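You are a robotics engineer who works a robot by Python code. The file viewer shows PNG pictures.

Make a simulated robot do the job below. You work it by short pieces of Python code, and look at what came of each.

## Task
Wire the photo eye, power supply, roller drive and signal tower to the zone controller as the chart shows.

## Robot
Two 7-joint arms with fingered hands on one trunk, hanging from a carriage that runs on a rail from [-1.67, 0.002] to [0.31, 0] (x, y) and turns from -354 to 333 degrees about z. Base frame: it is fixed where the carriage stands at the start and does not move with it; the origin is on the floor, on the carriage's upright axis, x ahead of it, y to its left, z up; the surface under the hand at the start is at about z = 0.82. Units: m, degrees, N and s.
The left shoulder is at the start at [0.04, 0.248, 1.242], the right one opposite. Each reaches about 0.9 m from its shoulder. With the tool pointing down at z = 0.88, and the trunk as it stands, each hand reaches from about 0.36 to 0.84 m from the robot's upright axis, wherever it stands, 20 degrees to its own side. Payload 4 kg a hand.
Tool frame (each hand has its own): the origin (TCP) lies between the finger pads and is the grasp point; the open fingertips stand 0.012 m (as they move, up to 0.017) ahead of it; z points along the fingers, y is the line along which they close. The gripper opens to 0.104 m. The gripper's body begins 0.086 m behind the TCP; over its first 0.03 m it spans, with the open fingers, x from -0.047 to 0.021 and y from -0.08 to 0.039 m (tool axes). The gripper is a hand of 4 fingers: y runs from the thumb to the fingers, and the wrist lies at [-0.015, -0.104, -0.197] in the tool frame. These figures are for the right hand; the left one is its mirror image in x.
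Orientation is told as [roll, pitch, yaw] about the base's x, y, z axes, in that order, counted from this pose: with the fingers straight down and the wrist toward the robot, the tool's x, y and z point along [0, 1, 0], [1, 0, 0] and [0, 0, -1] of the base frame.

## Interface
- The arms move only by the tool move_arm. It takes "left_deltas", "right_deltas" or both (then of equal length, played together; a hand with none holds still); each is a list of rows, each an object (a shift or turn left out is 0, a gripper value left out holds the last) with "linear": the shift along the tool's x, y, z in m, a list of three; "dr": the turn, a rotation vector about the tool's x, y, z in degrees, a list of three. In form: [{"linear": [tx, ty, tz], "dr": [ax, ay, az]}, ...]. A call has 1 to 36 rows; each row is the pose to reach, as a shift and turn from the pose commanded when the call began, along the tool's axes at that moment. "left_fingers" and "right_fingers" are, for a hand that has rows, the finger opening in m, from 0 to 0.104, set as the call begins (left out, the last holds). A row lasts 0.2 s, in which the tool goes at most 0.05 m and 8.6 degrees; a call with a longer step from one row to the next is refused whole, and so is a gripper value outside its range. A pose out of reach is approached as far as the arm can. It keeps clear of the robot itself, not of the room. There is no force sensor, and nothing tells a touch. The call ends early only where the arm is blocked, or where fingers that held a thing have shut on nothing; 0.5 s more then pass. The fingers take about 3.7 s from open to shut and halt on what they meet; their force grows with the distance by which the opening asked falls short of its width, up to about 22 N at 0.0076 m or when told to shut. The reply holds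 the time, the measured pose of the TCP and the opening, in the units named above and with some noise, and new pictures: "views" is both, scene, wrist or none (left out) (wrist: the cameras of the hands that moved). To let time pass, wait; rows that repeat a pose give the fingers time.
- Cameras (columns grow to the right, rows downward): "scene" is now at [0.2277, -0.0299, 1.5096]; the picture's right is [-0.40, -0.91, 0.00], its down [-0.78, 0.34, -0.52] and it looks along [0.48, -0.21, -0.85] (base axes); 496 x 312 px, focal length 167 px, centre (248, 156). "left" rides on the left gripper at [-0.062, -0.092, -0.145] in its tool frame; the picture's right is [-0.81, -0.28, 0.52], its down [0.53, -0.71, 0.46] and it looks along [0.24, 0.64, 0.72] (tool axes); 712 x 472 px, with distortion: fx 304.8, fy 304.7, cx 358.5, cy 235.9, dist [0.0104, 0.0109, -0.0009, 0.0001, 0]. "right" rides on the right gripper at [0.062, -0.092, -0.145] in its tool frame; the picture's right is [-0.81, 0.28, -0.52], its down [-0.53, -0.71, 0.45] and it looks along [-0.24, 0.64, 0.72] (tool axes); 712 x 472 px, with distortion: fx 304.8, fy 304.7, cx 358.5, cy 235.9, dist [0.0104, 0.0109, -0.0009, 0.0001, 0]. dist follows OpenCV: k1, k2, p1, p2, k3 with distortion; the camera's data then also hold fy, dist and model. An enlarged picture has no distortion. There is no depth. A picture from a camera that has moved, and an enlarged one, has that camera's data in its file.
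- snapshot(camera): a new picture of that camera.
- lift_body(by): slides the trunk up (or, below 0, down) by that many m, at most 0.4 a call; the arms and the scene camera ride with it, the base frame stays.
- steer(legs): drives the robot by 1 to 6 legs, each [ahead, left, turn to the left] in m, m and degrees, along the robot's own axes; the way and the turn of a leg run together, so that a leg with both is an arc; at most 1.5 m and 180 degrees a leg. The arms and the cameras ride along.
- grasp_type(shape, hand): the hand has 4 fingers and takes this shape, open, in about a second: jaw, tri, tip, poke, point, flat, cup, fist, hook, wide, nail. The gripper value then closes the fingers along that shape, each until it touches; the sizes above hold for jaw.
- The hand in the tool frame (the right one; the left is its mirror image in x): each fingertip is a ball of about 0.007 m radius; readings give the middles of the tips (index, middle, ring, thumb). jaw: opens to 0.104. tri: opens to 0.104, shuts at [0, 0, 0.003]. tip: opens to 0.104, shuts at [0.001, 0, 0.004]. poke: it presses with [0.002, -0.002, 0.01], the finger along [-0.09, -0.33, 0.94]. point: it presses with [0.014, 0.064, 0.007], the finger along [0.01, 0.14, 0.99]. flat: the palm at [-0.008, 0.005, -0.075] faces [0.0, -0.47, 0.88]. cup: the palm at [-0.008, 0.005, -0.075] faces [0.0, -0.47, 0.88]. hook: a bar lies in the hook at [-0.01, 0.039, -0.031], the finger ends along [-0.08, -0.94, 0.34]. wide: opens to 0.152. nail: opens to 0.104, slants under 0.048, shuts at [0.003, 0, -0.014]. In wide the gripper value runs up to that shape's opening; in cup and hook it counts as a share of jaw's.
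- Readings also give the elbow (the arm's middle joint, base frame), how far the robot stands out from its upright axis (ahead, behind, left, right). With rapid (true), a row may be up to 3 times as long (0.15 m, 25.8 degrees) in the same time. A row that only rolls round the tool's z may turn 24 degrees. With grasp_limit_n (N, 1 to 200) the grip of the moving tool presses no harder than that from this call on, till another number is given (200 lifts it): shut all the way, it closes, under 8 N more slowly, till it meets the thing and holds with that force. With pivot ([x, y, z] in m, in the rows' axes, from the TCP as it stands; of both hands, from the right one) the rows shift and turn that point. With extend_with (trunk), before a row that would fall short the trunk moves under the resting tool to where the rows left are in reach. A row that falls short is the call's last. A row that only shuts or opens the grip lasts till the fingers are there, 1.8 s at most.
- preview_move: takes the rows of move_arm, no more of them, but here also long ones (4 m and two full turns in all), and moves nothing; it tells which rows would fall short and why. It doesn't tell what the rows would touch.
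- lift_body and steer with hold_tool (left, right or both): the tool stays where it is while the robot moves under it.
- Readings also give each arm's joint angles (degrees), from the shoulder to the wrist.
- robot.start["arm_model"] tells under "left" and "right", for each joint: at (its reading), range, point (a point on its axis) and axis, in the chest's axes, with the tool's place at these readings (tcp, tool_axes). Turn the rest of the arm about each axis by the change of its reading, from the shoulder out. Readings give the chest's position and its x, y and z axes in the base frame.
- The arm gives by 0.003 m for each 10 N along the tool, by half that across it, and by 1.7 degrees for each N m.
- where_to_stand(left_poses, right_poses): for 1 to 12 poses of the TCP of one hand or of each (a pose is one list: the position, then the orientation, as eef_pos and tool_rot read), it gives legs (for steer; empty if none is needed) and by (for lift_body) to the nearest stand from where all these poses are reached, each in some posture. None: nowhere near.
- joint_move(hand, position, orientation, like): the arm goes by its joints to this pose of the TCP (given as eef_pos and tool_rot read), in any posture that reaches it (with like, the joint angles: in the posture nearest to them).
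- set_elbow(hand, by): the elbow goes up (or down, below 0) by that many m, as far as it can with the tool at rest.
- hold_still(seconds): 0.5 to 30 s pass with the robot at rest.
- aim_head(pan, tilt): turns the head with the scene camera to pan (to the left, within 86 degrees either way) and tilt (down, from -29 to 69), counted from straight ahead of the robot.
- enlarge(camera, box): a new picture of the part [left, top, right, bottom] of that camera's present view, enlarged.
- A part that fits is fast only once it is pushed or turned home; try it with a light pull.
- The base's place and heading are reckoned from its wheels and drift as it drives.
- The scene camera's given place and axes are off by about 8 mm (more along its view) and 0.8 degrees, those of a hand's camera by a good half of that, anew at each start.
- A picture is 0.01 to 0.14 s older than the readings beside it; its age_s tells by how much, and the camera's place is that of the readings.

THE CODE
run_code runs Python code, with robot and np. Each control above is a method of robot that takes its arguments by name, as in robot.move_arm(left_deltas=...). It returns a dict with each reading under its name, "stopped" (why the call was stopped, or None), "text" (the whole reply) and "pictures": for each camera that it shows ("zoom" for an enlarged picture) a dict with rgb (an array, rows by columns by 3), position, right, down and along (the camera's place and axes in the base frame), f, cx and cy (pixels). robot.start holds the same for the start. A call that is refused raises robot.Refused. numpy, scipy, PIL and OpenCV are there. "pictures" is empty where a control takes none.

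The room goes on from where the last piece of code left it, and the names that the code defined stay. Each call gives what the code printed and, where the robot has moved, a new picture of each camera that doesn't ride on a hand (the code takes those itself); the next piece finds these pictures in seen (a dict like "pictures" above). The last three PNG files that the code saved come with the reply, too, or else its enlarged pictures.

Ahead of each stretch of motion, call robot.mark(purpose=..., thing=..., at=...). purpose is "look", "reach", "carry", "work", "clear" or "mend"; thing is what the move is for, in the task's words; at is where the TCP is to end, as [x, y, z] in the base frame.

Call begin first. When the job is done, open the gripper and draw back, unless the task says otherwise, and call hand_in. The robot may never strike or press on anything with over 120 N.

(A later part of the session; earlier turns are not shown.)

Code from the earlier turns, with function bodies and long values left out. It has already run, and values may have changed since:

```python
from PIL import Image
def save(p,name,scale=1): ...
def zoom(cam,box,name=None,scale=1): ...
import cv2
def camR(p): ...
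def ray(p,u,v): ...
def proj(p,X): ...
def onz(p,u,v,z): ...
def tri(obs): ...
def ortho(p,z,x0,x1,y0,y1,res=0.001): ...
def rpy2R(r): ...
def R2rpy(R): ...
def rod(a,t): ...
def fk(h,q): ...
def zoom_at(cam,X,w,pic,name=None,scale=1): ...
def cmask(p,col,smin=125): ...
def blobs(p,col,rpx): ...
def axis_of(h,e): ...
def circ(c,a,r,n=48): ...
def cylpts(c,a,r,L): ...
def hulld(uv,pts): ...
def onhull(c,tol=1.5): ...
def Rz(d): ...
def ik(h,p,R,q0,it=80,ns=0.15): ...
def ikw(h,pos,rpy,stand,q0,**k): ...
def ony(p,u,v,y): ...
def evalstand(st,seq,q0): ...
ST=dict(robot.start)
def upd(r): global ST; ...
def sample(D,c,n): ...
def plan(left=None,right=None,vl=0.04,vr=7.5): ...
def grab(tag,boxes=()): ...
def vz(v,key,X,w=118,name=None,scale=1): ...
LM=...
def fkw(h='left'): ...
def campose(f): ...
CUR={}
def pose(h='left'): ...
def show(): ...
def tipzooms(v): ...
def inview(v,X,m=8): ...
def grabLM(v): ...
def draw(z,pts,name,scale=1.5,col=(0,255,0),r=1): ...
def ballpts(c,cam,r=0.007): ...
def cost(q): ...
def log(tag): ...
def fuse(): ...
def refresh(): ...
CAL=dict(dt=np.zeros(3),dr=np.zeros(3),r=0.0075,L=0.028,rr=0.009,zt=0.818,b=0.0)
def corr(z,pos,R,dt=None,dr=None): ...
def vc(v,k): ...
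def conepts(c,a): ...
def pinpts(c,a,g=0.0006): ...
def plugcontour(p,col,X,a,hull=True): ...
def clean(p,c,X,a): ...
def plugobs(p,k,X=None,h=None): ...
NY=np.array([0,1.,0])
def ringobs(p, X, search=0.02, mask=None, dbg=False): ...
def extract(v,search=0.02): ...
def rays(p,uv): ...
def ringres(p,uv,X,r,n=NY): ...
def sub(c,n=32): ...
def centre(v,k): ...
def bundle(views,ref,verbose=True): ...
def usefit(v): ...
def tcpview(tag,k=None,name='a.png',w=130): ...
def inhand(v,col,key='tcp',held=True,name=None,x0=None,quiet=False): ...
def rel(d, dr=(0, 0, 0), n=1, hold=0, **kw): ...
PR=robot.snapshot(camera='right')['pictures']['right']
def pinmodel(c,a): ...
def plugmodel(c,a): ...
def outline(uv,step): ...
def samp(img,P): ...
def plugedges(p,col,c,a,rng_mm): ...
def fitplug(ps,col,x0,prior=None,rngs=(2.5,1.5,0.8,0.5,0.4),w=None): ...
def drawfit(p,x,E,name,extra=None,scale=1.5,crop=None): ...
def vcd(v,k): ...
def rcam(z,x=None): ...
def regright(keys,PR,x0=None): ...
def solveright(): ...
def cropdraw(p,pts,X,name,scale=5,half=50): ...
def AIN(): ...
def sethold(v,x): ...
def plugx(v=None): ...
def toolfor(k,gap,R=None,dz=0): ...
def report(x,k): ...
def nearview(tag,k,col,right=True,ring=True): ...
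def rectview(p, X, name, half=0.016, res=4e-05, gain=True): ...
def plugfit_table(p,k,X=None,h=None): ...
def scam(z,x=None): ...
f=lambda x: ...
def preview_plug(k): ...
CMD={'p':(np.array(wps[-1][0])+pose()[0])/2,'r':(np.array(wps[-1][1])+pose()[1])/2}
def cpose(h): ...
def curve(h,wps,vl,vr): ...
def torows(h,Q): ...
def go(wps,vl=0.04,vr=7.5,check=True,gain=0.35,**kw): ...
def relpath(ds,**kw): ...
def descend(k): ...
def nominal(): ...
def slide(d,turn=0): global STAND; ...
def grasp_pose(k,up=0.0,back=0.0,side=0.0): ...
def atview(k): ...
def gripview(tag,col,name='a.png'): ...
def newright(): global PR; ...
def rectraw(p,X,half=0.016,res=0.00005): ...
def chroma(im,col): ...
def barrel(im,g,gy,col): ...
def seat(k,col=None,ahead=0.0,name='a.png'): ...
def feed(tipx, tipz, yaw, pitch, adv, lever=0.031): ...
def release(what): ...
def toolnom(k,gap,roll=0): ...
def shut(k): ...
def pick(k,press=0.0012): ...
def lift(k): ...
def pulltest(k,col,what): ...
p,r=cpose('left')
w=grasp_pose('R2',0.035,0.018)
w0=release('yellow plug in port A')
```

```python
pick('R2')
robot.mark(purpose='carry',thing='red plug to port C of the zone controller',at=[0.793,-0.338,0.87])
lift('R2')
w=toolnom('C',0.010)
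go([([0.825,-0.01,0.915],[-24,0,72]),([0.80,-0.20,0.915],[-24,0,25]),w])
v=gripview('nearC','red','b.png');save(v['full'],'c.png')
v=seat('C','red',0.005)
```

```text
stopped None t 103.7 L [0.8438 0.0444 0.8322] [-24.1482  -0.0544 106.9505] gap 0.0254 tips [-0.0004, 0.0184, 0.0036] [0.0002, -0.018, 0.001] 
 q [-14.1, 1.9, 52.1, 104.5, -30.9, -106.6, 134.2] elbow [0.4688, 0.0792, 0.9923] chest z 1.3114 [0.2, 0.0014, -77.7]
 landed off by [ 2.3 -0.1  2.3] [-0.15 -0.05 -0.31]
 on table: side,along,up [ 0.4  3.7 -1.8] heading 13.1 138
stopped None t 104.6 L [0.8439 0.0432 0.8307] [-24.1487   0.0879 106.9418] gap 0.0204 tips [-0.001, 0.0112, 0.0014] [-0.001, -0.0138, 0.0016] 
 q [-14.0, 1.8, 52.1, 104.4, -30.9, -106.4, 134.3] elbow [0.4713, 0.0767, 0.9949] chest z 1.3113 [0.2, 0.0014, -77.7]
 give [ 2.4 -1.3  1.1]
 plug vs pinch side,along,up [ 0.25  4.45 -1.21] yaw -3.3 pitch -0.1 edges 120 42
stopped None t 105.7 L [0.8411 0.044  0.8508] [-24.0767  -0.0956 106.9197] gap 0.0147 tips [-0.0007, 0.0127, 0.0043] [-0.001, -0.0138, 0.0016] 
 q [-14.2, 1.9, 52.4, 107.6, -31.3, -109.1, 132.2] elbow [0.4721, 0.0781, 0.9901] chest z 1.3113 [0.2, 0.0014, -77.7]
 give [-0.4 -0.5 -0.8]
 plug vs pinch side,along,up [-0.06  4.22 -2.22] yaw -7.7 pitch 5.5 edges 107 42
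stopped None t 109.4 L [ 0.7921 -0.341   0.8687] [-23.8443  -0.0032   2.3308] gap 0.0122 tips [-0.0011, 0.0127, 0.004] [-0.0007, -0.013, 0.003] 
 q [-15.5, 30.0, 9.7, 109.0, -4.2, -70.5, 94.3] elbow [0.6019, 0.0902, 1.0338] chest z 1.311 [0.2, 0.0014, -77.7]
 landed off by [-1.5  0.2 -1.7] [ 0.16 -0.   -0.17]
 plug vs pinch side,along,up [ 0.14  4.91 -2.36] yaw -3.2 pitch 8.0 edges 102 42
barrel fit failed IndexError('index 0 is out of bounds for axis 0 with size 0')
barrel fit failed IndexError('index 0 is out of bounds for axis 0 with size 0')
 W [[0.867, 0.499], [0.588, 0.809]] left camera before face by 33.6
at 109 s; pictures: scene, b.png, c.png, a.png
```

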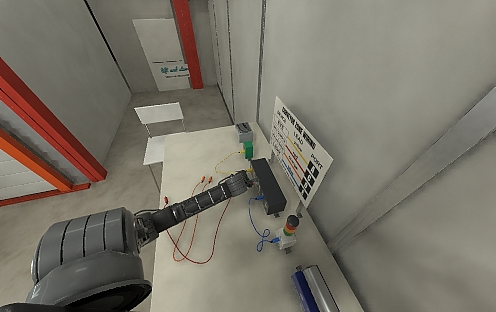

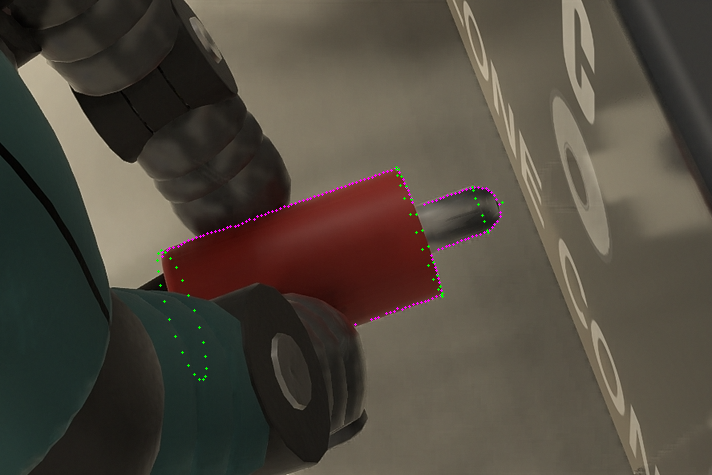

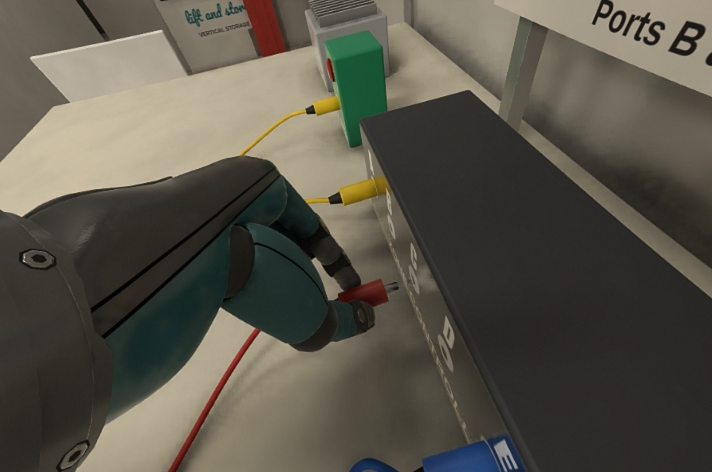

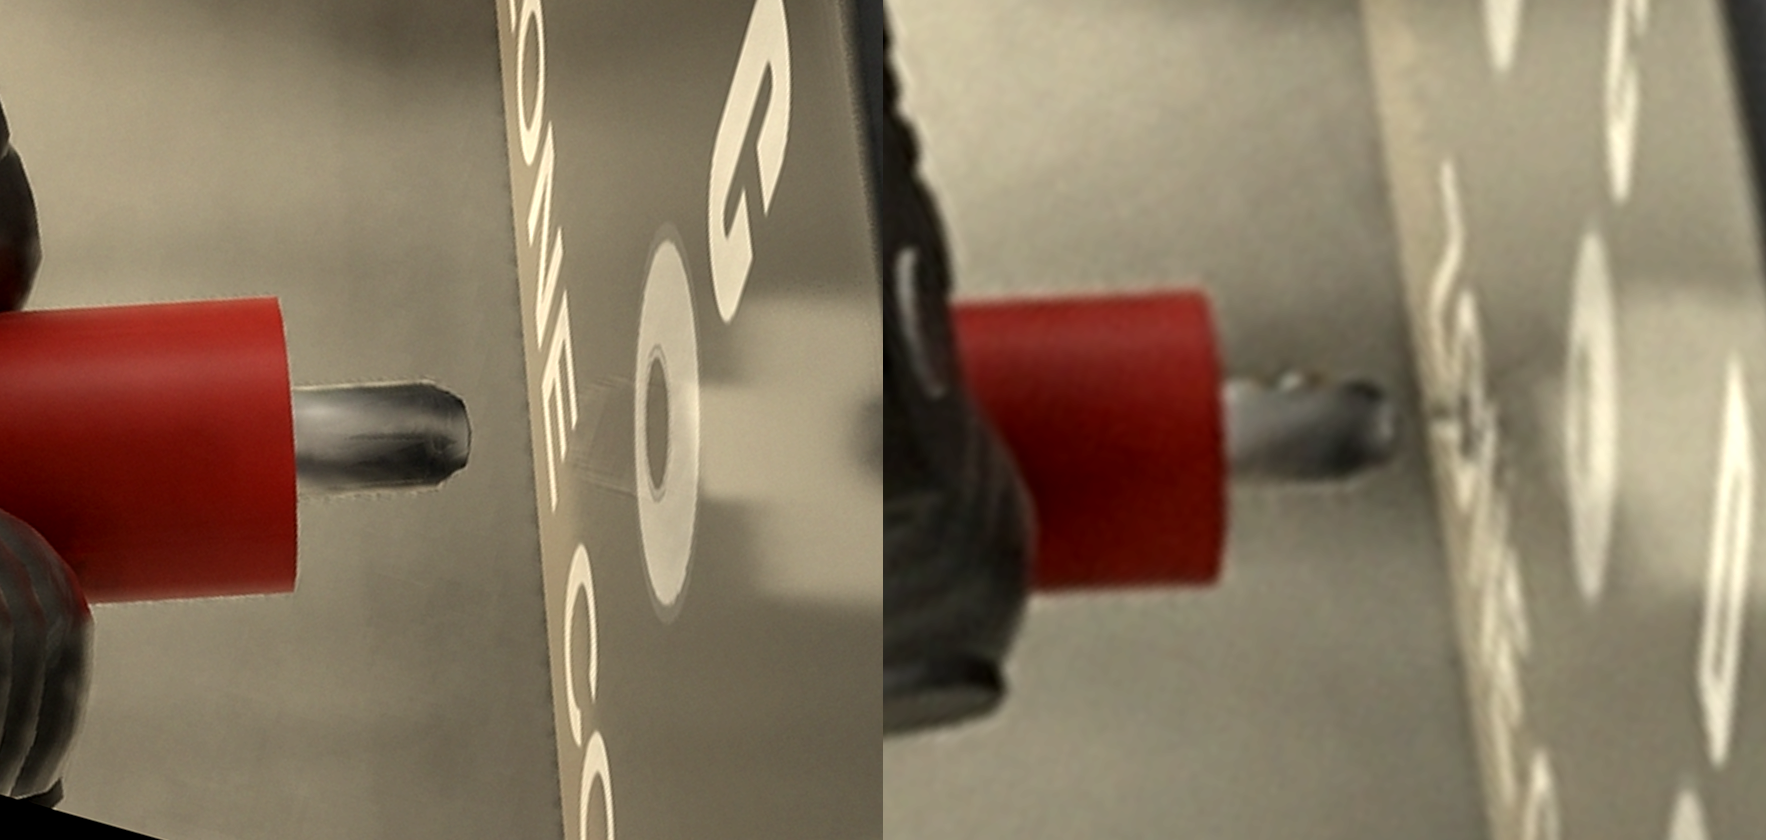

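```python
def barrel(im,g,gy,col):
    ch=cv2.GaussianBlur(chroma(im,col).astype(np.float32),(0,0),1.5);hi_=np.percentile(ch[cmask({'rgb':im},col,90 if col=='blue' else 140)>0],15);lo_=np.median(ch[cmask({'rgb':im},col,90)==0])
    m=((ch>(hi_+lo_)/2)&(cv2.dilate(cmask({'rgb':im},col,90 if col=='blue' else 130),np.ones((21,21),np.uint8))>0)).astype(np.uint8)
    m=cv2.morphologyEx(m,cv2.MORPH_CLOSE,np.ones((121,1),np.uint8));m=cv2.morphologyEx(m,cv2.MORPH_OPEN,np.ones((41,21),np.uint8))
    n,lab,st,_=cv2.connectedComponentsWithStats(m);mid=lab[len(g)//2-60];i=max(set(mid[mid>0]),key=lambda i:st[i,4]);m=lab==i
    top=m.argmax(0);bot=len(g)-1-m[::-1].argmax(0);wd=(bot-top)*abs(g[1]-g[0]);ok=m.any(0)&(np.abs(wd-14.8)<1.2);ok&=np.abs(wd-np.median(wd[ok]))<0.3
    c=np.where(ok)[0];c=c[c<c[0]+int(9/abs(g[1]-g[0]))][10:-5]
    k=np.polyfit(gy[c],(g[top[c]]+g[bot[c]])/2,1);fr=np.where(m.sum(0)>120)[0].max()
    return k,gy[fr]
v=seat('C','red',0.005)
robot.mark(purpose='work',thing='red plug into port C',at=[0.793,-0.36,0.87])
feed(-0.3,-0.6,1.2,2.2,15.5,lever=0.029)
v=seat('C','red')
```

```text
barrel slope 3.0 axis row at face 422.8 front col 294
 barrel slope 3.1 axis row at face 416.7 front col 339
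 yaw,pitch [2.2 2.2]
 W [[0.867, 0.499], [0.588, 0.809]] left camera before face by 33.6
stopped None t 110.7 L [ 0.7938 -0.3546  0.8707] [-21.8227   0.0932   1.3392] gap 0.0106 tips [-0.0011, 0.0127, 0.004] [0.0005, -0.013, 0.0033] 
 q [-11.6, 30.8, 7.9, 106.7, -3.1, -72.8, 92.0] elbow [0.609, 0.0728, 1.0318] chest z 1.3109 [0.2, 0.0014, -77.7]
 give [-0.1  1.9 -0.9]
 barrel slope -1.6 axis row at face 328.0 front col 361
 barrel slope -0.0 axis row at face 308.0 front col 416
 yaw,pitch [-3.1  2.2]
 W [[0.874, 0.486], [0.588, 0.809]] left camera before face by 15.9
at 111 s; pictures: scene, a.png
```

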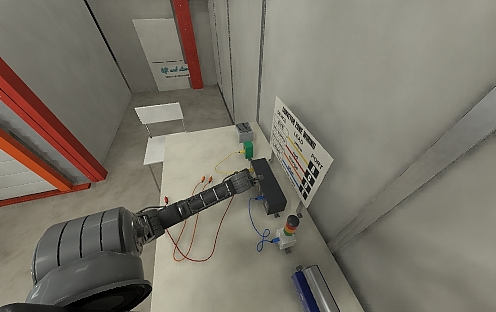

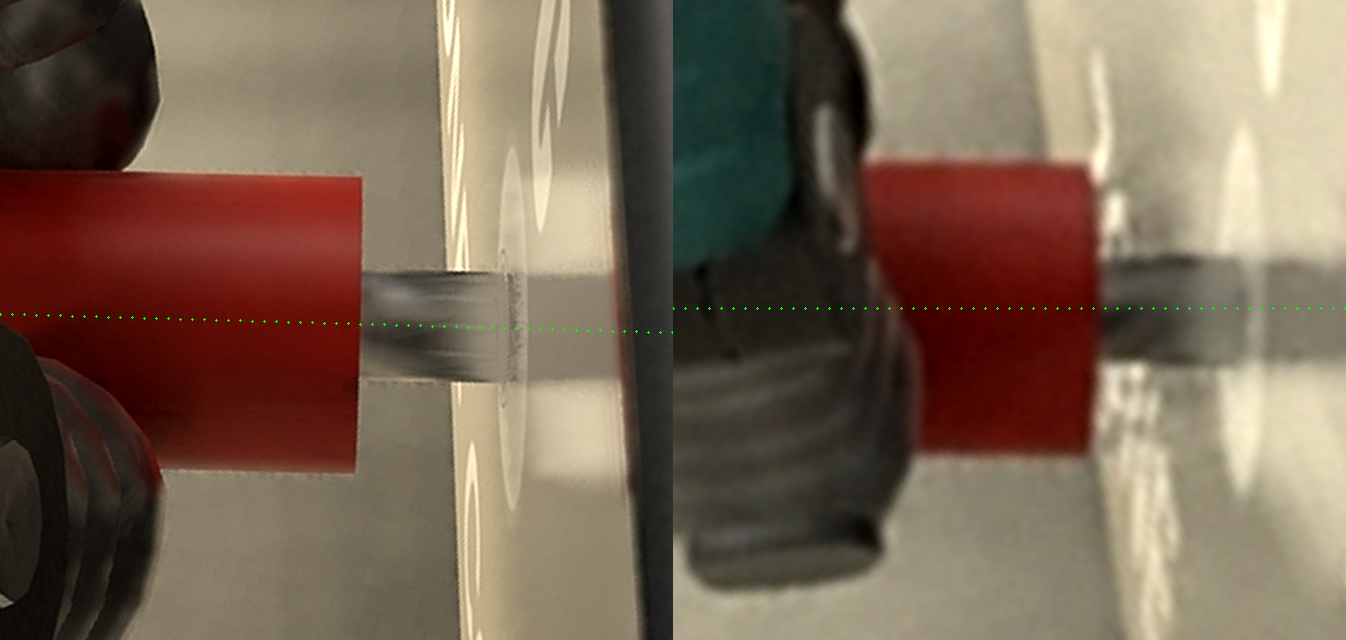

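```python
relpath([[-0.0013,-0.001,0.0006],[-0.0019,-0.004,0.0006],[-0.0024,-0.007,0.0006]],left_fingers=0.0,grasp_limit_n=200)
v=seat('C','red')
```

```text
stopped None t 111.6 L [ 0.7929 -0.3585  0.8724] [-21.5059   0.023    1.5838] gap 0.01 tips [-0.0013, 0.0119, 0.0045] [0.0012, -0.0106, 0.0021] 
 q [-10.4, 30.6, 7.2, 106.3, -3.6, -73.7, 91.9] elbow [0.6094, 0.0659, 1.0335] chest z 1.3104 [0.2001, 0.0014, -77.7]
 give [1.4 5.1 0.2]
 barrel slope -2.2 axis row at face 324.2 front col 411
numpy/_core/fromnumeric.py:3860: RuntimeWarning: Mean of empty slice.
  return _methods._mean(a, axis=axis, dtype=dtype,
numpy/_core/_methods.py:144: RuntimeWarning: invalid value encountered in scalar divide
  ret = ret.dtype.type(ret / rcount)
barrel fit failed IndexError('index 0 is out of bounds for axis 0 with size 0')
 W [[0.873, 0.487], [0.588, 0.809]] left camera before face by 10.8
at 112 s; pictures: scene, a.png
```

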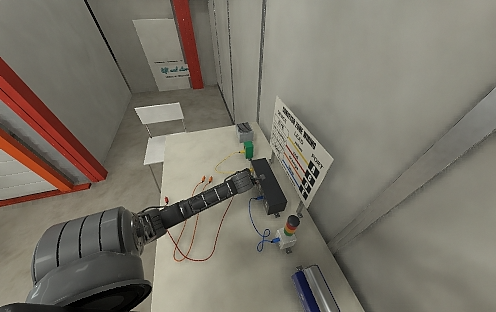

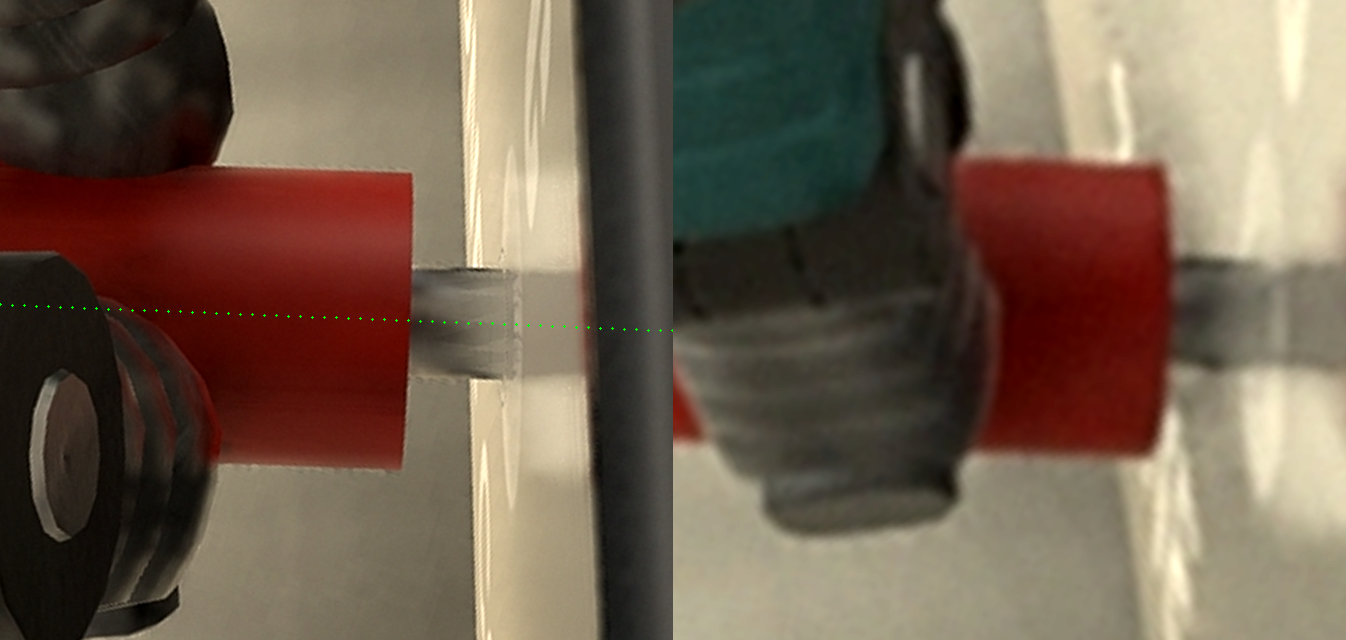

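```python
import warnings;warnings.filterwarnings('ignore')
relpath([[-0.0014,-0.002,-0.0003],[-0.0021,-0.0055,-0.0004],[-0.0024,-0.008,-0.0004]])
v=seat('C','red')
```

```text
stopped None t 112.6 L [ 0.7924 -0.3642  0.8714] [-21.2067  -0.1413   1.7377] gap 0.01 tips [-0.0013, 0.0119, 0.0045] [0.0012, -0.0106, 0.0021] 
 q [-9.0, 31.0, 5.8, 105.3, -3.9, -74.3, 92.7] elbow [0.6134, 0.0608, 1.0314] chest z 1.3105 [0.2, 0.0014, -77.7]
 give [ 3.3  7.4 -0.4]
 barrel slope 0.0 axis row at face 319.6 front col 540
 barrel slope 2.9 axis row at face 330.2 front col 672
 yaw,pitch [-3.4  6. ]
 W [[0.87, 0.493], [0.588, 0.809]] left camera before face by 4.0
at 113 s; pictures: scene, a.png
```

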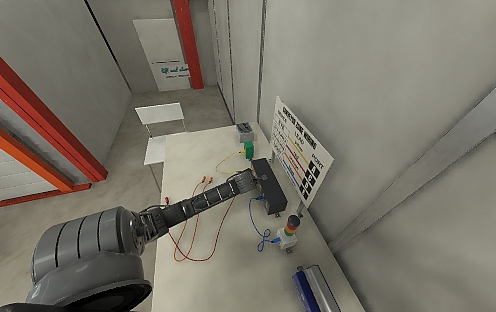

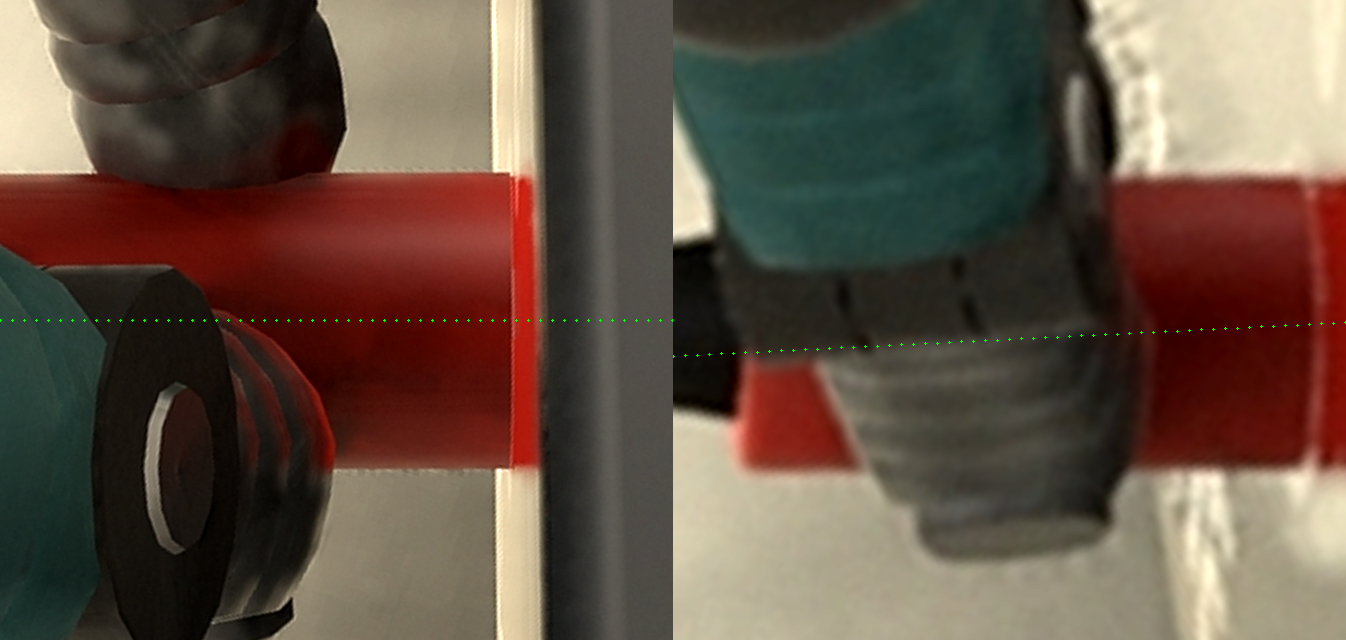

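```python
v=pulltest('C','red','red plug in port C')
PS=robot.snapshot(camera='scene')['pictures']['scene']
zs=zoom('scene',[130,150,320,275],'b.png',2)
zoom_at('right',[0.62,-0.08,0.82],260,rcam(PR),'c.png',1.5)
```

```text
stopped None t 113.9 L [ 0.7924 -0.3611  0.8726] [-21.8831   0.0353   1.1169] gap 0.0095 tips [-0.001, 0.0107, 0.0026] [-0.0025, -0.0112, 0.0021] 
 q [-10.7, 31.2, 7.0, 106.2, -3.1, -73.0, 92.4] elbow [0.6134, 0.068, 1.0341] chest z 1.3118 [0.2, 0.0014, -77.8]
 give [-1.  -1.1  1.1]
 barrel slope 0.8 axis row at face 320.0 front col 572
 barrel slope -0.8 axis row at face 316.4 front col 672
 yaw,pitch [ 2.4 -2.8]
 W [[0.873, 0.488], [0.588, 0.809]] left camera before face by 10.0
at 114 s; pictures: scene, a.png, b.png, c.png
```

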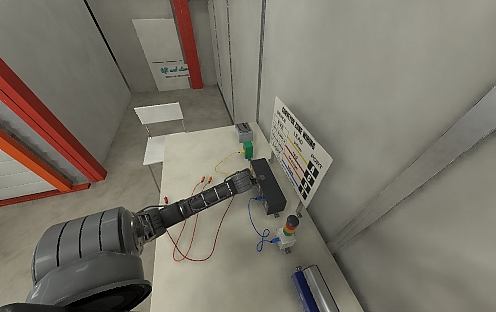

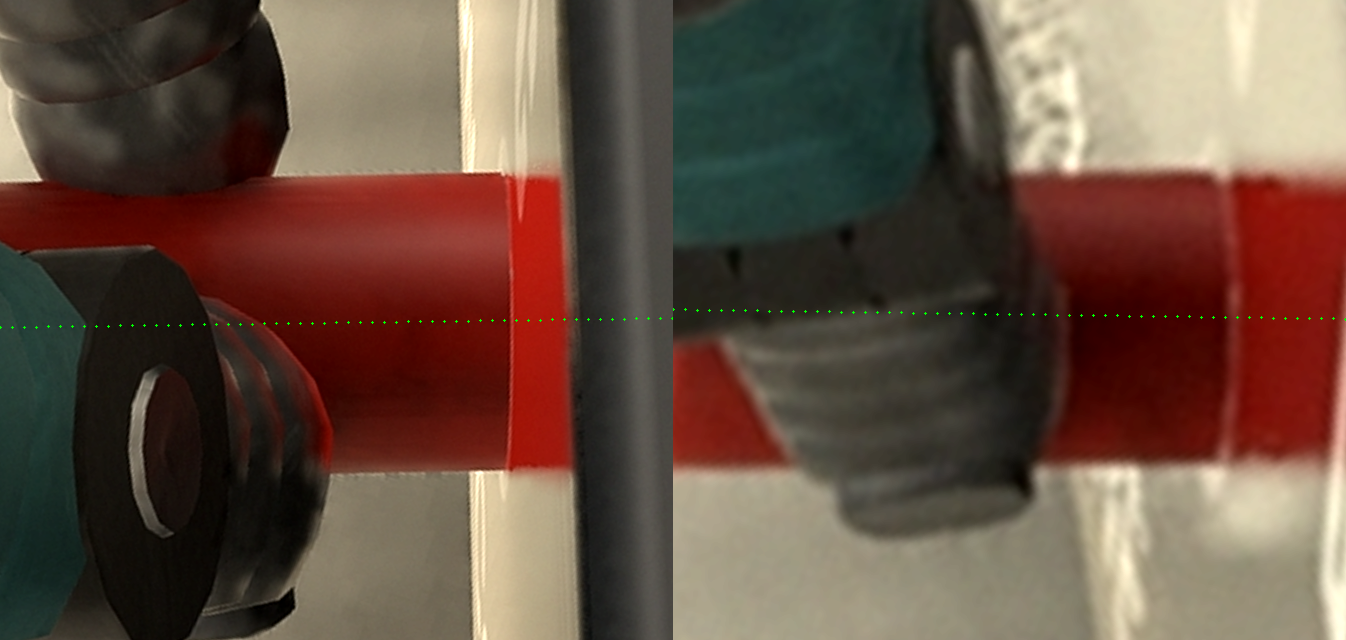

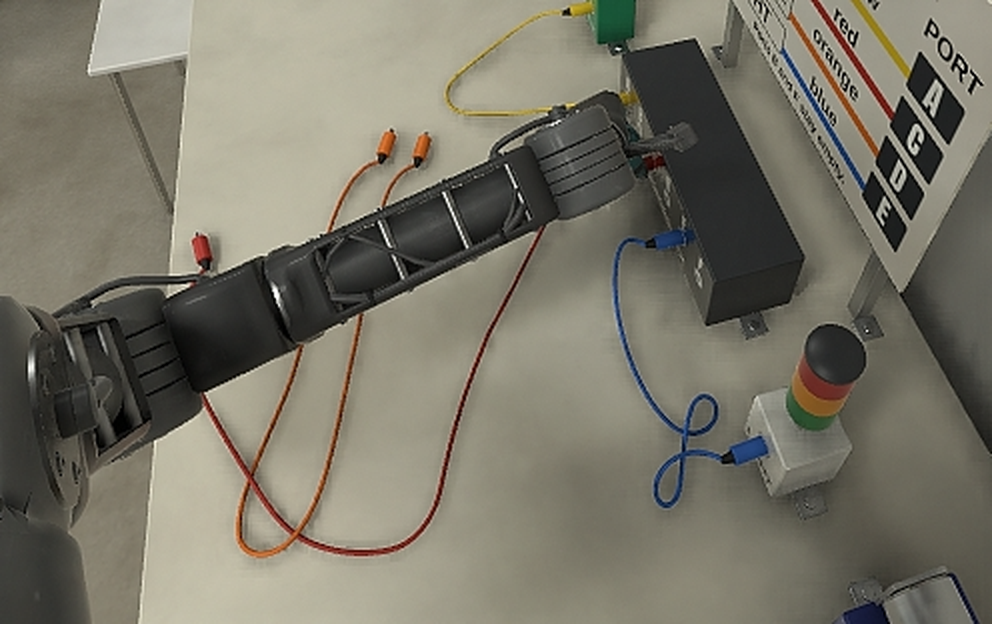

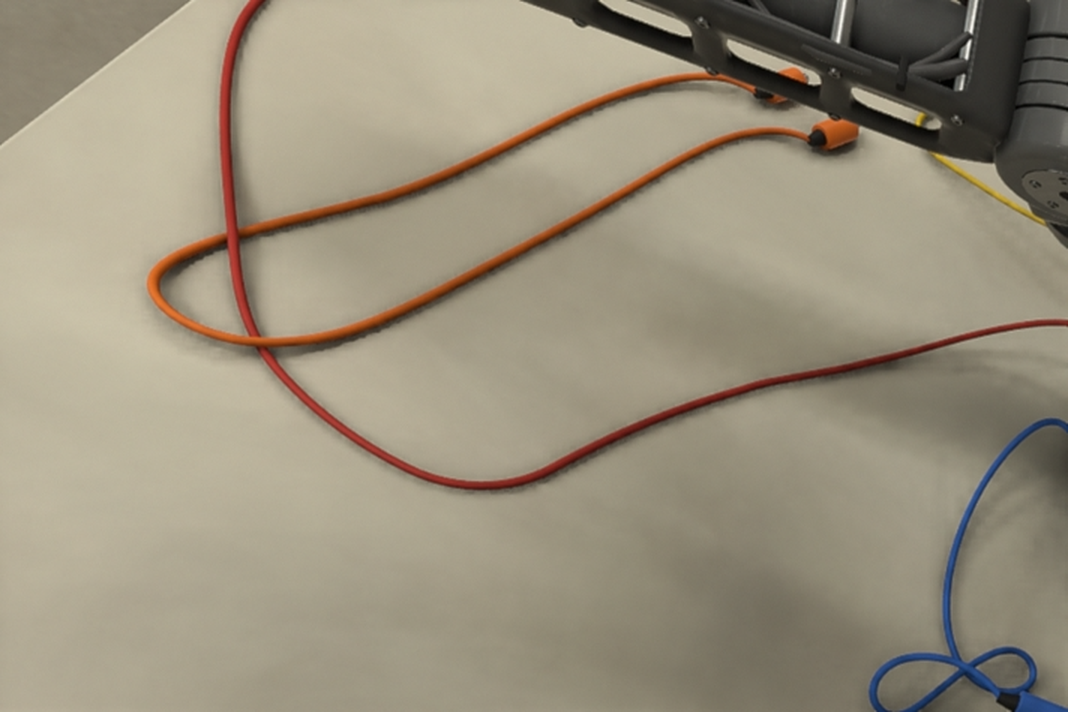

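```python
z=zoom_at('scene',LM['roll'],82,scam(PS));p=scam(z);c=ringobs(p,LM['roll'],0.03,dbg=True)
draw(p,circ(LM['roll'],NY,CAL['rr']),'c.png',1.5)
w0=release('red plug in port C')
robot.mark(purpose='reach',thing='orange lead, first plug',at=grasp_pose('O2')[0].round(3).tolist())
go([w0,([0.83,-0.24,0.915],[-24,0,35]),grasp_pose('O2',0.035,0.018)])
v=preview_plug('O2')
```

```text
ring [ 0.3088 -0.3805  0.8618] r 0.0093 71 score 54
stopped None t 115.2 L [ 0.792  -0.3602  0.8726] [-21.8043   0.0346   1.1909] gap 0.025 tips [0.0005, 0.0178, 0.0042] [-0.0007, -0.019, 0.0035] 
 q [-10.8, 31.2, 7.0, 106.3, -3.1, -73.1, 92.4] elbow [0.6134, 0.068, 1.0341] chest z 1.3118 [0.2, 0.0014, -77.7]
 give [-1.5 -0.2  1.1]
stopped None t 118.7 L [ 0.8846 -0.1362  0.8674] [-23.9289   0.1793  72.283 ] gap 0.0253 tips [0.0005, 0.0178, 0.0042] [-0.0007, -0.019, 0.0035] 
 q [-12.4, 18.1, 29.3, 103.2, -21.7, -103.4, 126.2] elbow [0.5545, 0.0736, 1.0077] chest z 1.312 [0.2, 0.0014, -77.7]
 landed off by [1.  0.3 1.3] [ 0.07  0.18 -0.01]
mask fit (array([ 0.9067, -0.146 ,  0.8273]), np.float64(-22.041613263311113), np.float64(0.5469634126021279))
edge fit [  0.9067  -0.1461   0.8273 -21.9438  -0.0007] was [ 0.9071 -0.1463  0.8273] -21.707610982370458
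at 119 s; pictures: scene, c.png, b.png, a.png
```

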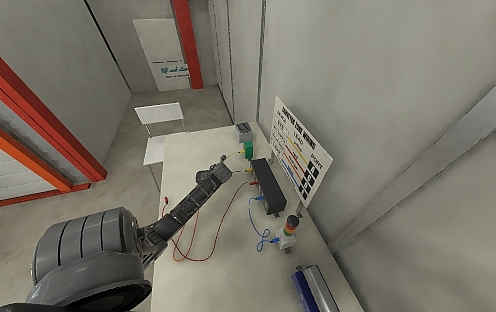

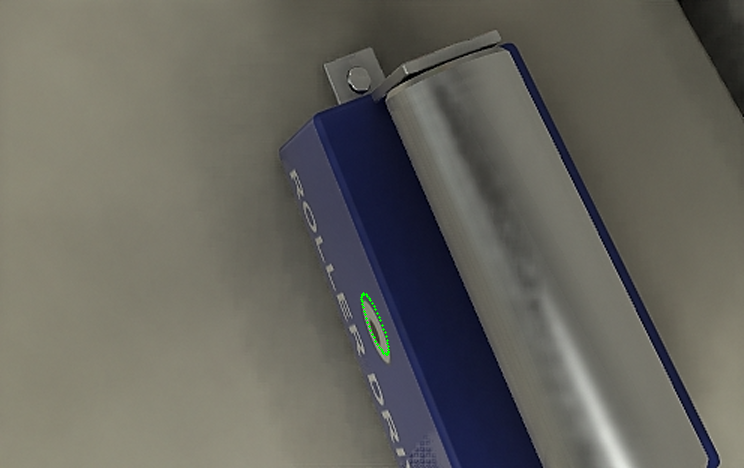

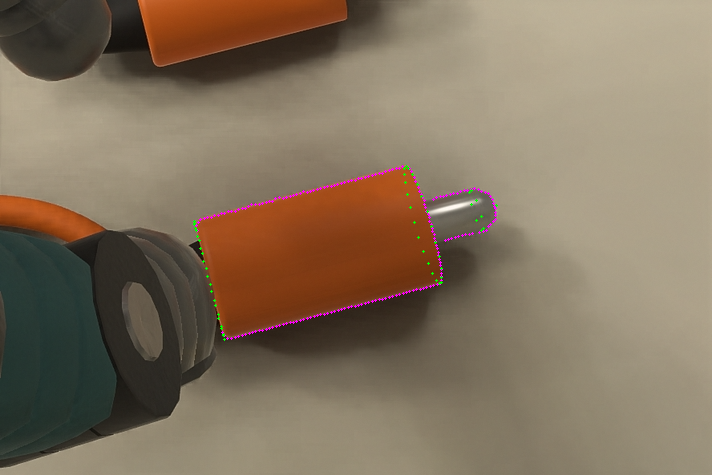

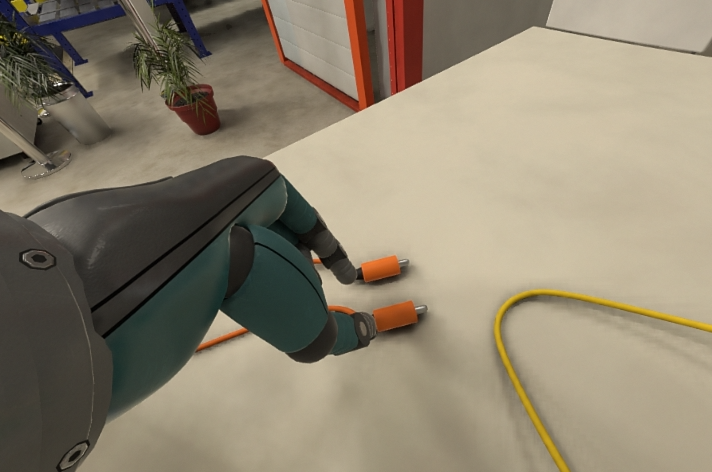

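```python
LM['roll']=np.array([0.3095,-0.3795,0.865])
pick('O2')
robot.mark(purpose='carry',thing='orange plug to the roller drive',at=[0.31,-0.335,0.87])
lift('O2')
for roll in (0,10):
    w=toolnom('roll',0.013,roll)
    wps=[([0.87,-0.16,0.90],[-24,0,62]),([0.75,-0.22,0.95],[-24,0,40]),([0.55,-0.285,0.925],[-24,roll*0.5,14]),([0.38,-0.30,0.905],[-24,roll,5]),w]
    rows=plan(left=wps+[toolnom('roll',-0.02,roll)]);print(len(rows['left_deltas']),robot.preview_move(**rows)['text'])
```

```text
stopped None t 120.1 L [ 0.8997 -0.1445  0.832 ] [-24.101    0.2487  72.1966] gap 0.025 tips [-0.0013, 0.0178, 0.0036] [-0.0004, -0.019, 0.002] 
 q [-10.1, 19.0, 27.7, 94.9, -21.6, -98.0, 129.2] elbow [0.5633, 0.0667, 1.0062] chest z 1.312 [0.2, 0.0014, -77.7]
 landed off by [-0.4 -1.6  2.1] [-0.1   0.25  0.14]
 on table: side,along,up [ 1.2  4.8 -1.6] heading -22.1 162
stopped None t 121.0 L [ 0.9005 -0.1458  0.8312] [-24.1903   0.4241  72.1467] gap 0.018 tips [-0.001, 0.0107, 0.0029] [-0.0013, -0.0142, 0.0019] 
 q [-9.9, 19.0, 27.7, 94.7, -21.5, -97.8, 129.2] elbow [0.5607, 0.0619, 1.0064] chest z 1.3119 [0.2, 0.0014, -77.7]
 give [ 0.5 -2.9  1.6]
 plug vs pinch side,along,up [-0.18  4.77 -1.19] yaw -3.8 pitch -0.3 edges 122 41
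stopped None t 122.1 L [ 0.9014 -0.1443  0.8506] [-23.8792   0.1872  72.2486] gap 0.0141 tips [-0.0018, 0.0123, 0.0027] [-0.0002, -0.0138, 0.0024] 
 q [-9.9, 19.5, 28.5, 97.3, -21.5, -100.5, 127.3] elbow [0.5634, 0.0625, 1.011] chest z 1.3118 [0.2, 0.0014, -77.7]
 give [ 1.4 -1.3 -1. ]
 plug vs pinch side,along,up [-0.    4.69 -1.93] yaw -7.8 pitch 6.5 edges 108 41
20 every row is in reach
left fingertips at the last pose, as now bent (base frame): [[0.322, -0.371, 0.867], [0.305, -0.341, 0.915], [0.302, -0.322, 0.915], [0.295, -0.372, 0.866]]
20 every row is in reach
left fingertips at the last pose, as now bent (base frame): [[0.323, -0.371, 0.864], [0.314, -0.34, 0.915], [0.311, -0.322, 0.915], [0.296, -0.372, 0.869]]
at 122 s; pictures: scene, a.png, b.png, c.png
```

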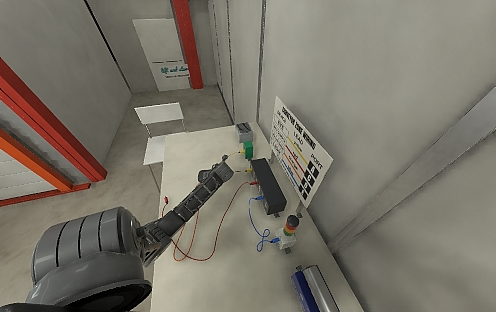

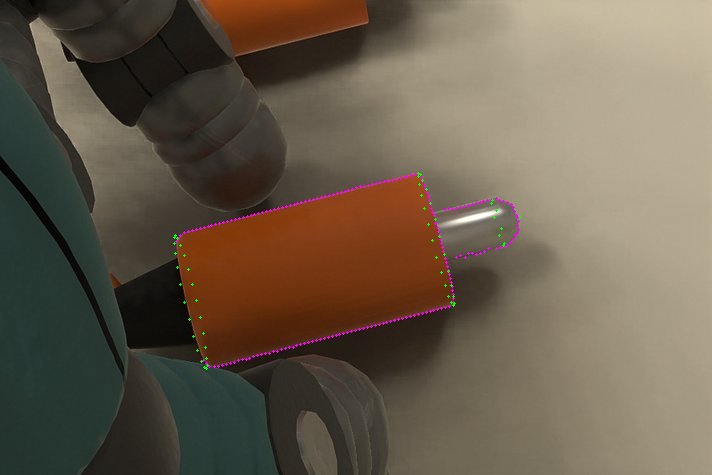

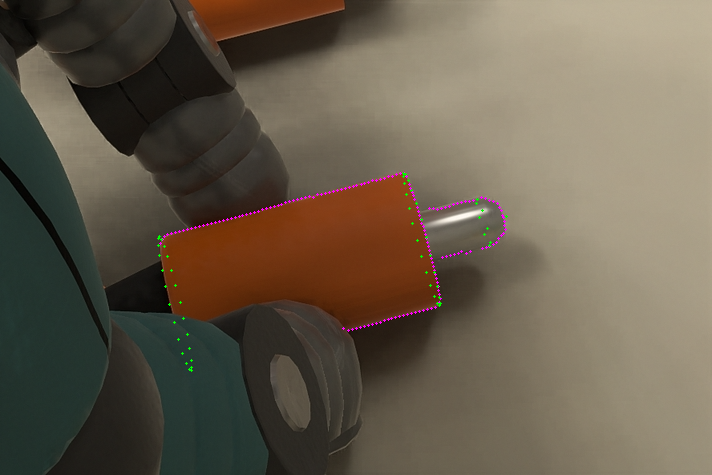

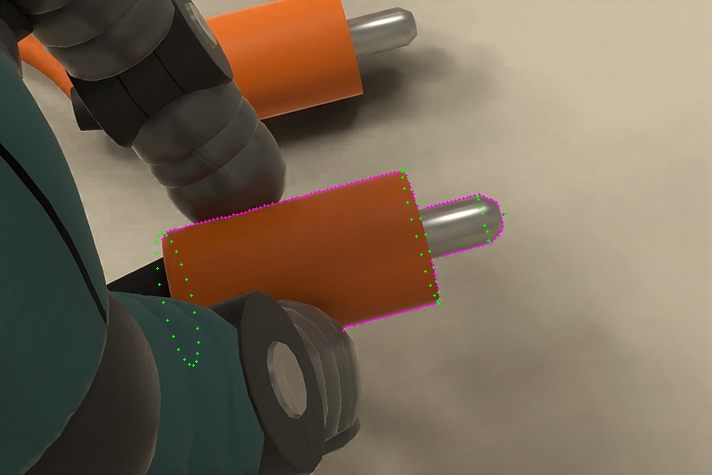

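```python
w=toolnom('roll',0.013)
go([([0.87,-0.16,0.90],[-24,0,62]),([0.75,-0.22,0.95],[-24,0,40]),([0.55,-0.285,0.925],[-24,0,14]),([0.38,-0.30,0.905],[-24,0,5]),w],vl=0.035,check=False)
v=gripview('nearRoll','orange','b.png')
SECOND={'cam':'scene'}
def seat(k,col=None,ahead=0.0,name='a.png'):
    v=grab('seat');vz(v,'tcp',LM[k]-AIN()*(0.012+ahead),125);ims=[];W=[];S=[]
    p2=rcam(zoom_at('right',LM[k]-AIN()*0.015,100,rcam(PR))) if SECOND['cam']=='right' else scam(zoom_at('scene',LM[k]-AIN()*0.015,60,scam(PS)))
    for p in (vc(v,'tcp'),p2):
        im,g,gy,w=rectraw(p,LM[k],0.016+ahead);W.append(w[[0,2]])
        lo_,hi_=np.percentile(im,[1,99.8]);o=np.clip((im-lo_)*255/(hi_-lo_),0,255).astype(np.uint8)
        if col:
            try:
                kk,fr=barrel(im,g,gy,col);S.append(-np.degrees(kk[0]));print(' barrel slope',round(S[-1],1),'axis row at face',round((g[0]-kk[1])*20,1),'front col',round((gy[0]-fr)*20))
                for c in range(0,len(gy),12): cv2.circle(o,(c,int(round((g[0]-np.polyval(kk,gy[c]))*20))),1,(0,255,0),-1)
            except Exception as e: print('barrel fit failed',repr(e))
        ims.append(o)
    CUR['W']=np.array(W)
    if len(S)==2: print(' yaw,pitch',np.linalg.solve(CUR['W'],S).round(1))
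    print(' W',CUR['W'].round(3).tolist(),'left camera before face by',round((vc(v,'tcp')['position'][1]-LM[k][1])*1000,1))
    Image.fromarray(np.hstack(ims)).save(name);return v
PS=robot.snapshot(camera='scene')['pictures']['scene']
v=seat('roll','orange',0.006);zoom('scene',[130,150,350,312],'c.png',2)
```

```text
stopped None t 126.9 L [ 0.3116 -0.3398  0.8674] [-24.0537  -0.1374   2.4183] gap 0.0111 tips [-0.0014, 0.0118, 0.0038] [-0.0004, -0.0142, 0.0028] 
 q [-6.9, -1.0, -51.0, 107.5, -51.0, -107.7, 125.0] elbow [0.416, 0.0248, 0.9875] chest z 1.3115 [0.2, 0.0014, -77.7]
 landed off by [ 1.7 -3.2 -2.6] [-0.05 -0.14 -0.08]
 plug vs pinch side,along,up [-0.47  5.29 -2.11] yaw -2.1 pitch -0.1 edges 121 43
 barrel slope 0.0 axis row at face 443.5 front col 332
 barrel slope 0.1 axis row at face 460.4 front col 340
 yaw,pitch [-0.1  0.1]
 W [[0.871, 0.491], [-1.0, 0.003]] left camera before face by 34.1
at 127 s; pictures: scene, b.png, a.png, c.png
```

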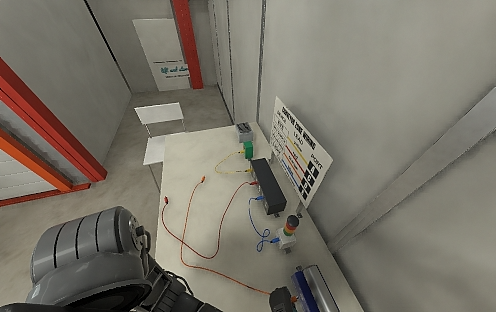

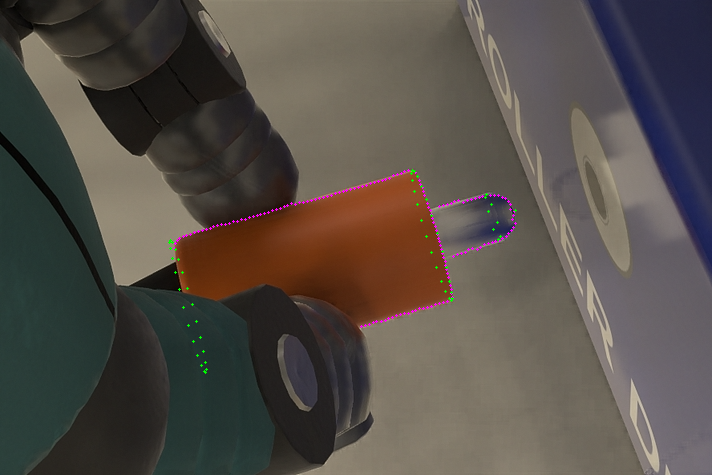

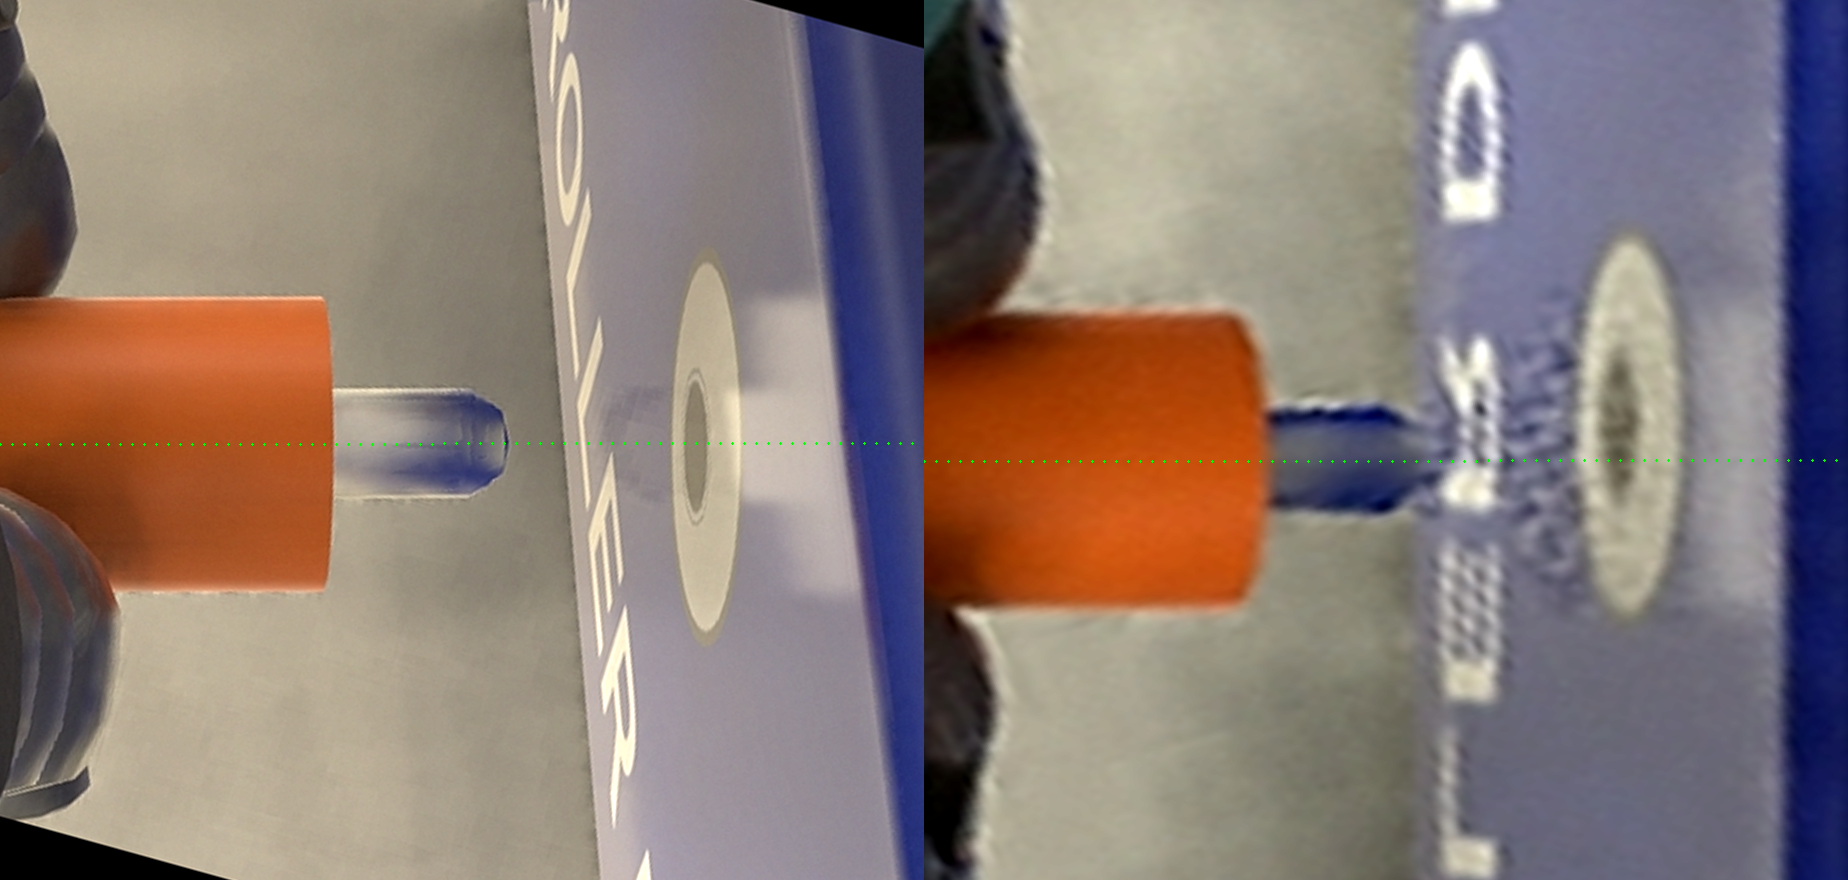

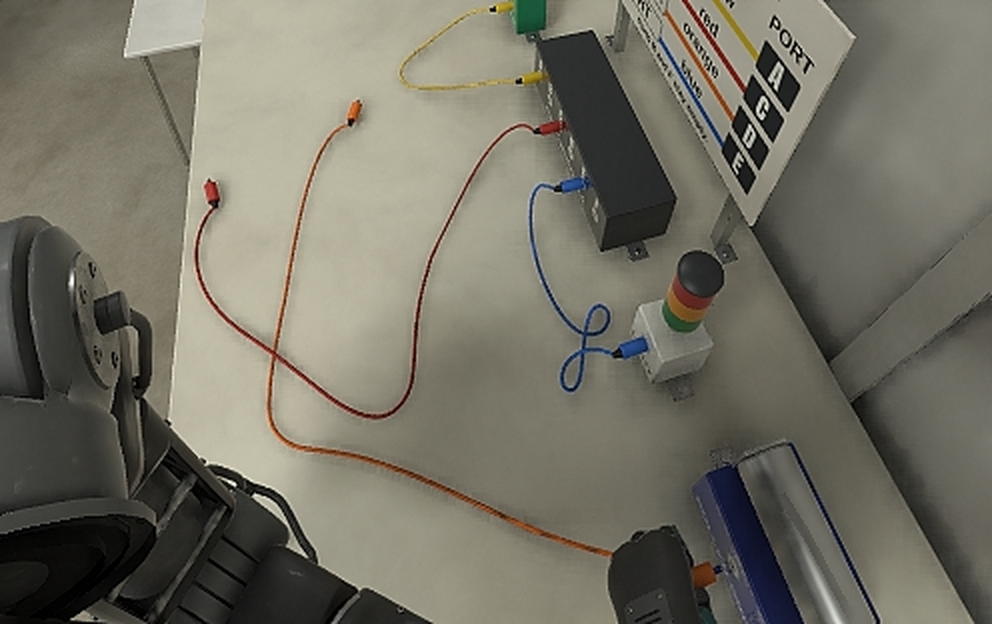

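```python
robot.mark(purpose='work',thing='orange plug into the roller drive',at=[0.31,-0.36,0.87])
relpath([[-0.001,-0.004,0.002],[-0.0015,-0.008,0.0028]])
v=seat('roll','orange',0.002)
```

```text
stopped None t 127.8 L [ 0.3101 -0.3459  0.8719] [-24.0048   0.0236   2.475 ] gap 0.011 tips [-0.0014, 0.0118, 0.0038] [-0.0004, -0.0142, 0.0028] 
 q [-6.1, -1.9, -50.6, 107.2, -51.0, -108.0, 124.1] elbow [0.4152, 0.0206, 0.9854] chest z 1.3115 [0.2, 0.0014, -77.7]
 give [ 1.1 -0.1 -0. ]
 barrel slope -0.4 axis row at face 348.9 front col 326
 barrel slope 0.5 axis row at face 339.3 front col 343
 yaw,pitch [-0.5  0.2]
 W [[0.875, 0.485], [-1.0, 0.003]] left camera before face by 27.8
at 128 s; pictures: scene, a.png
```

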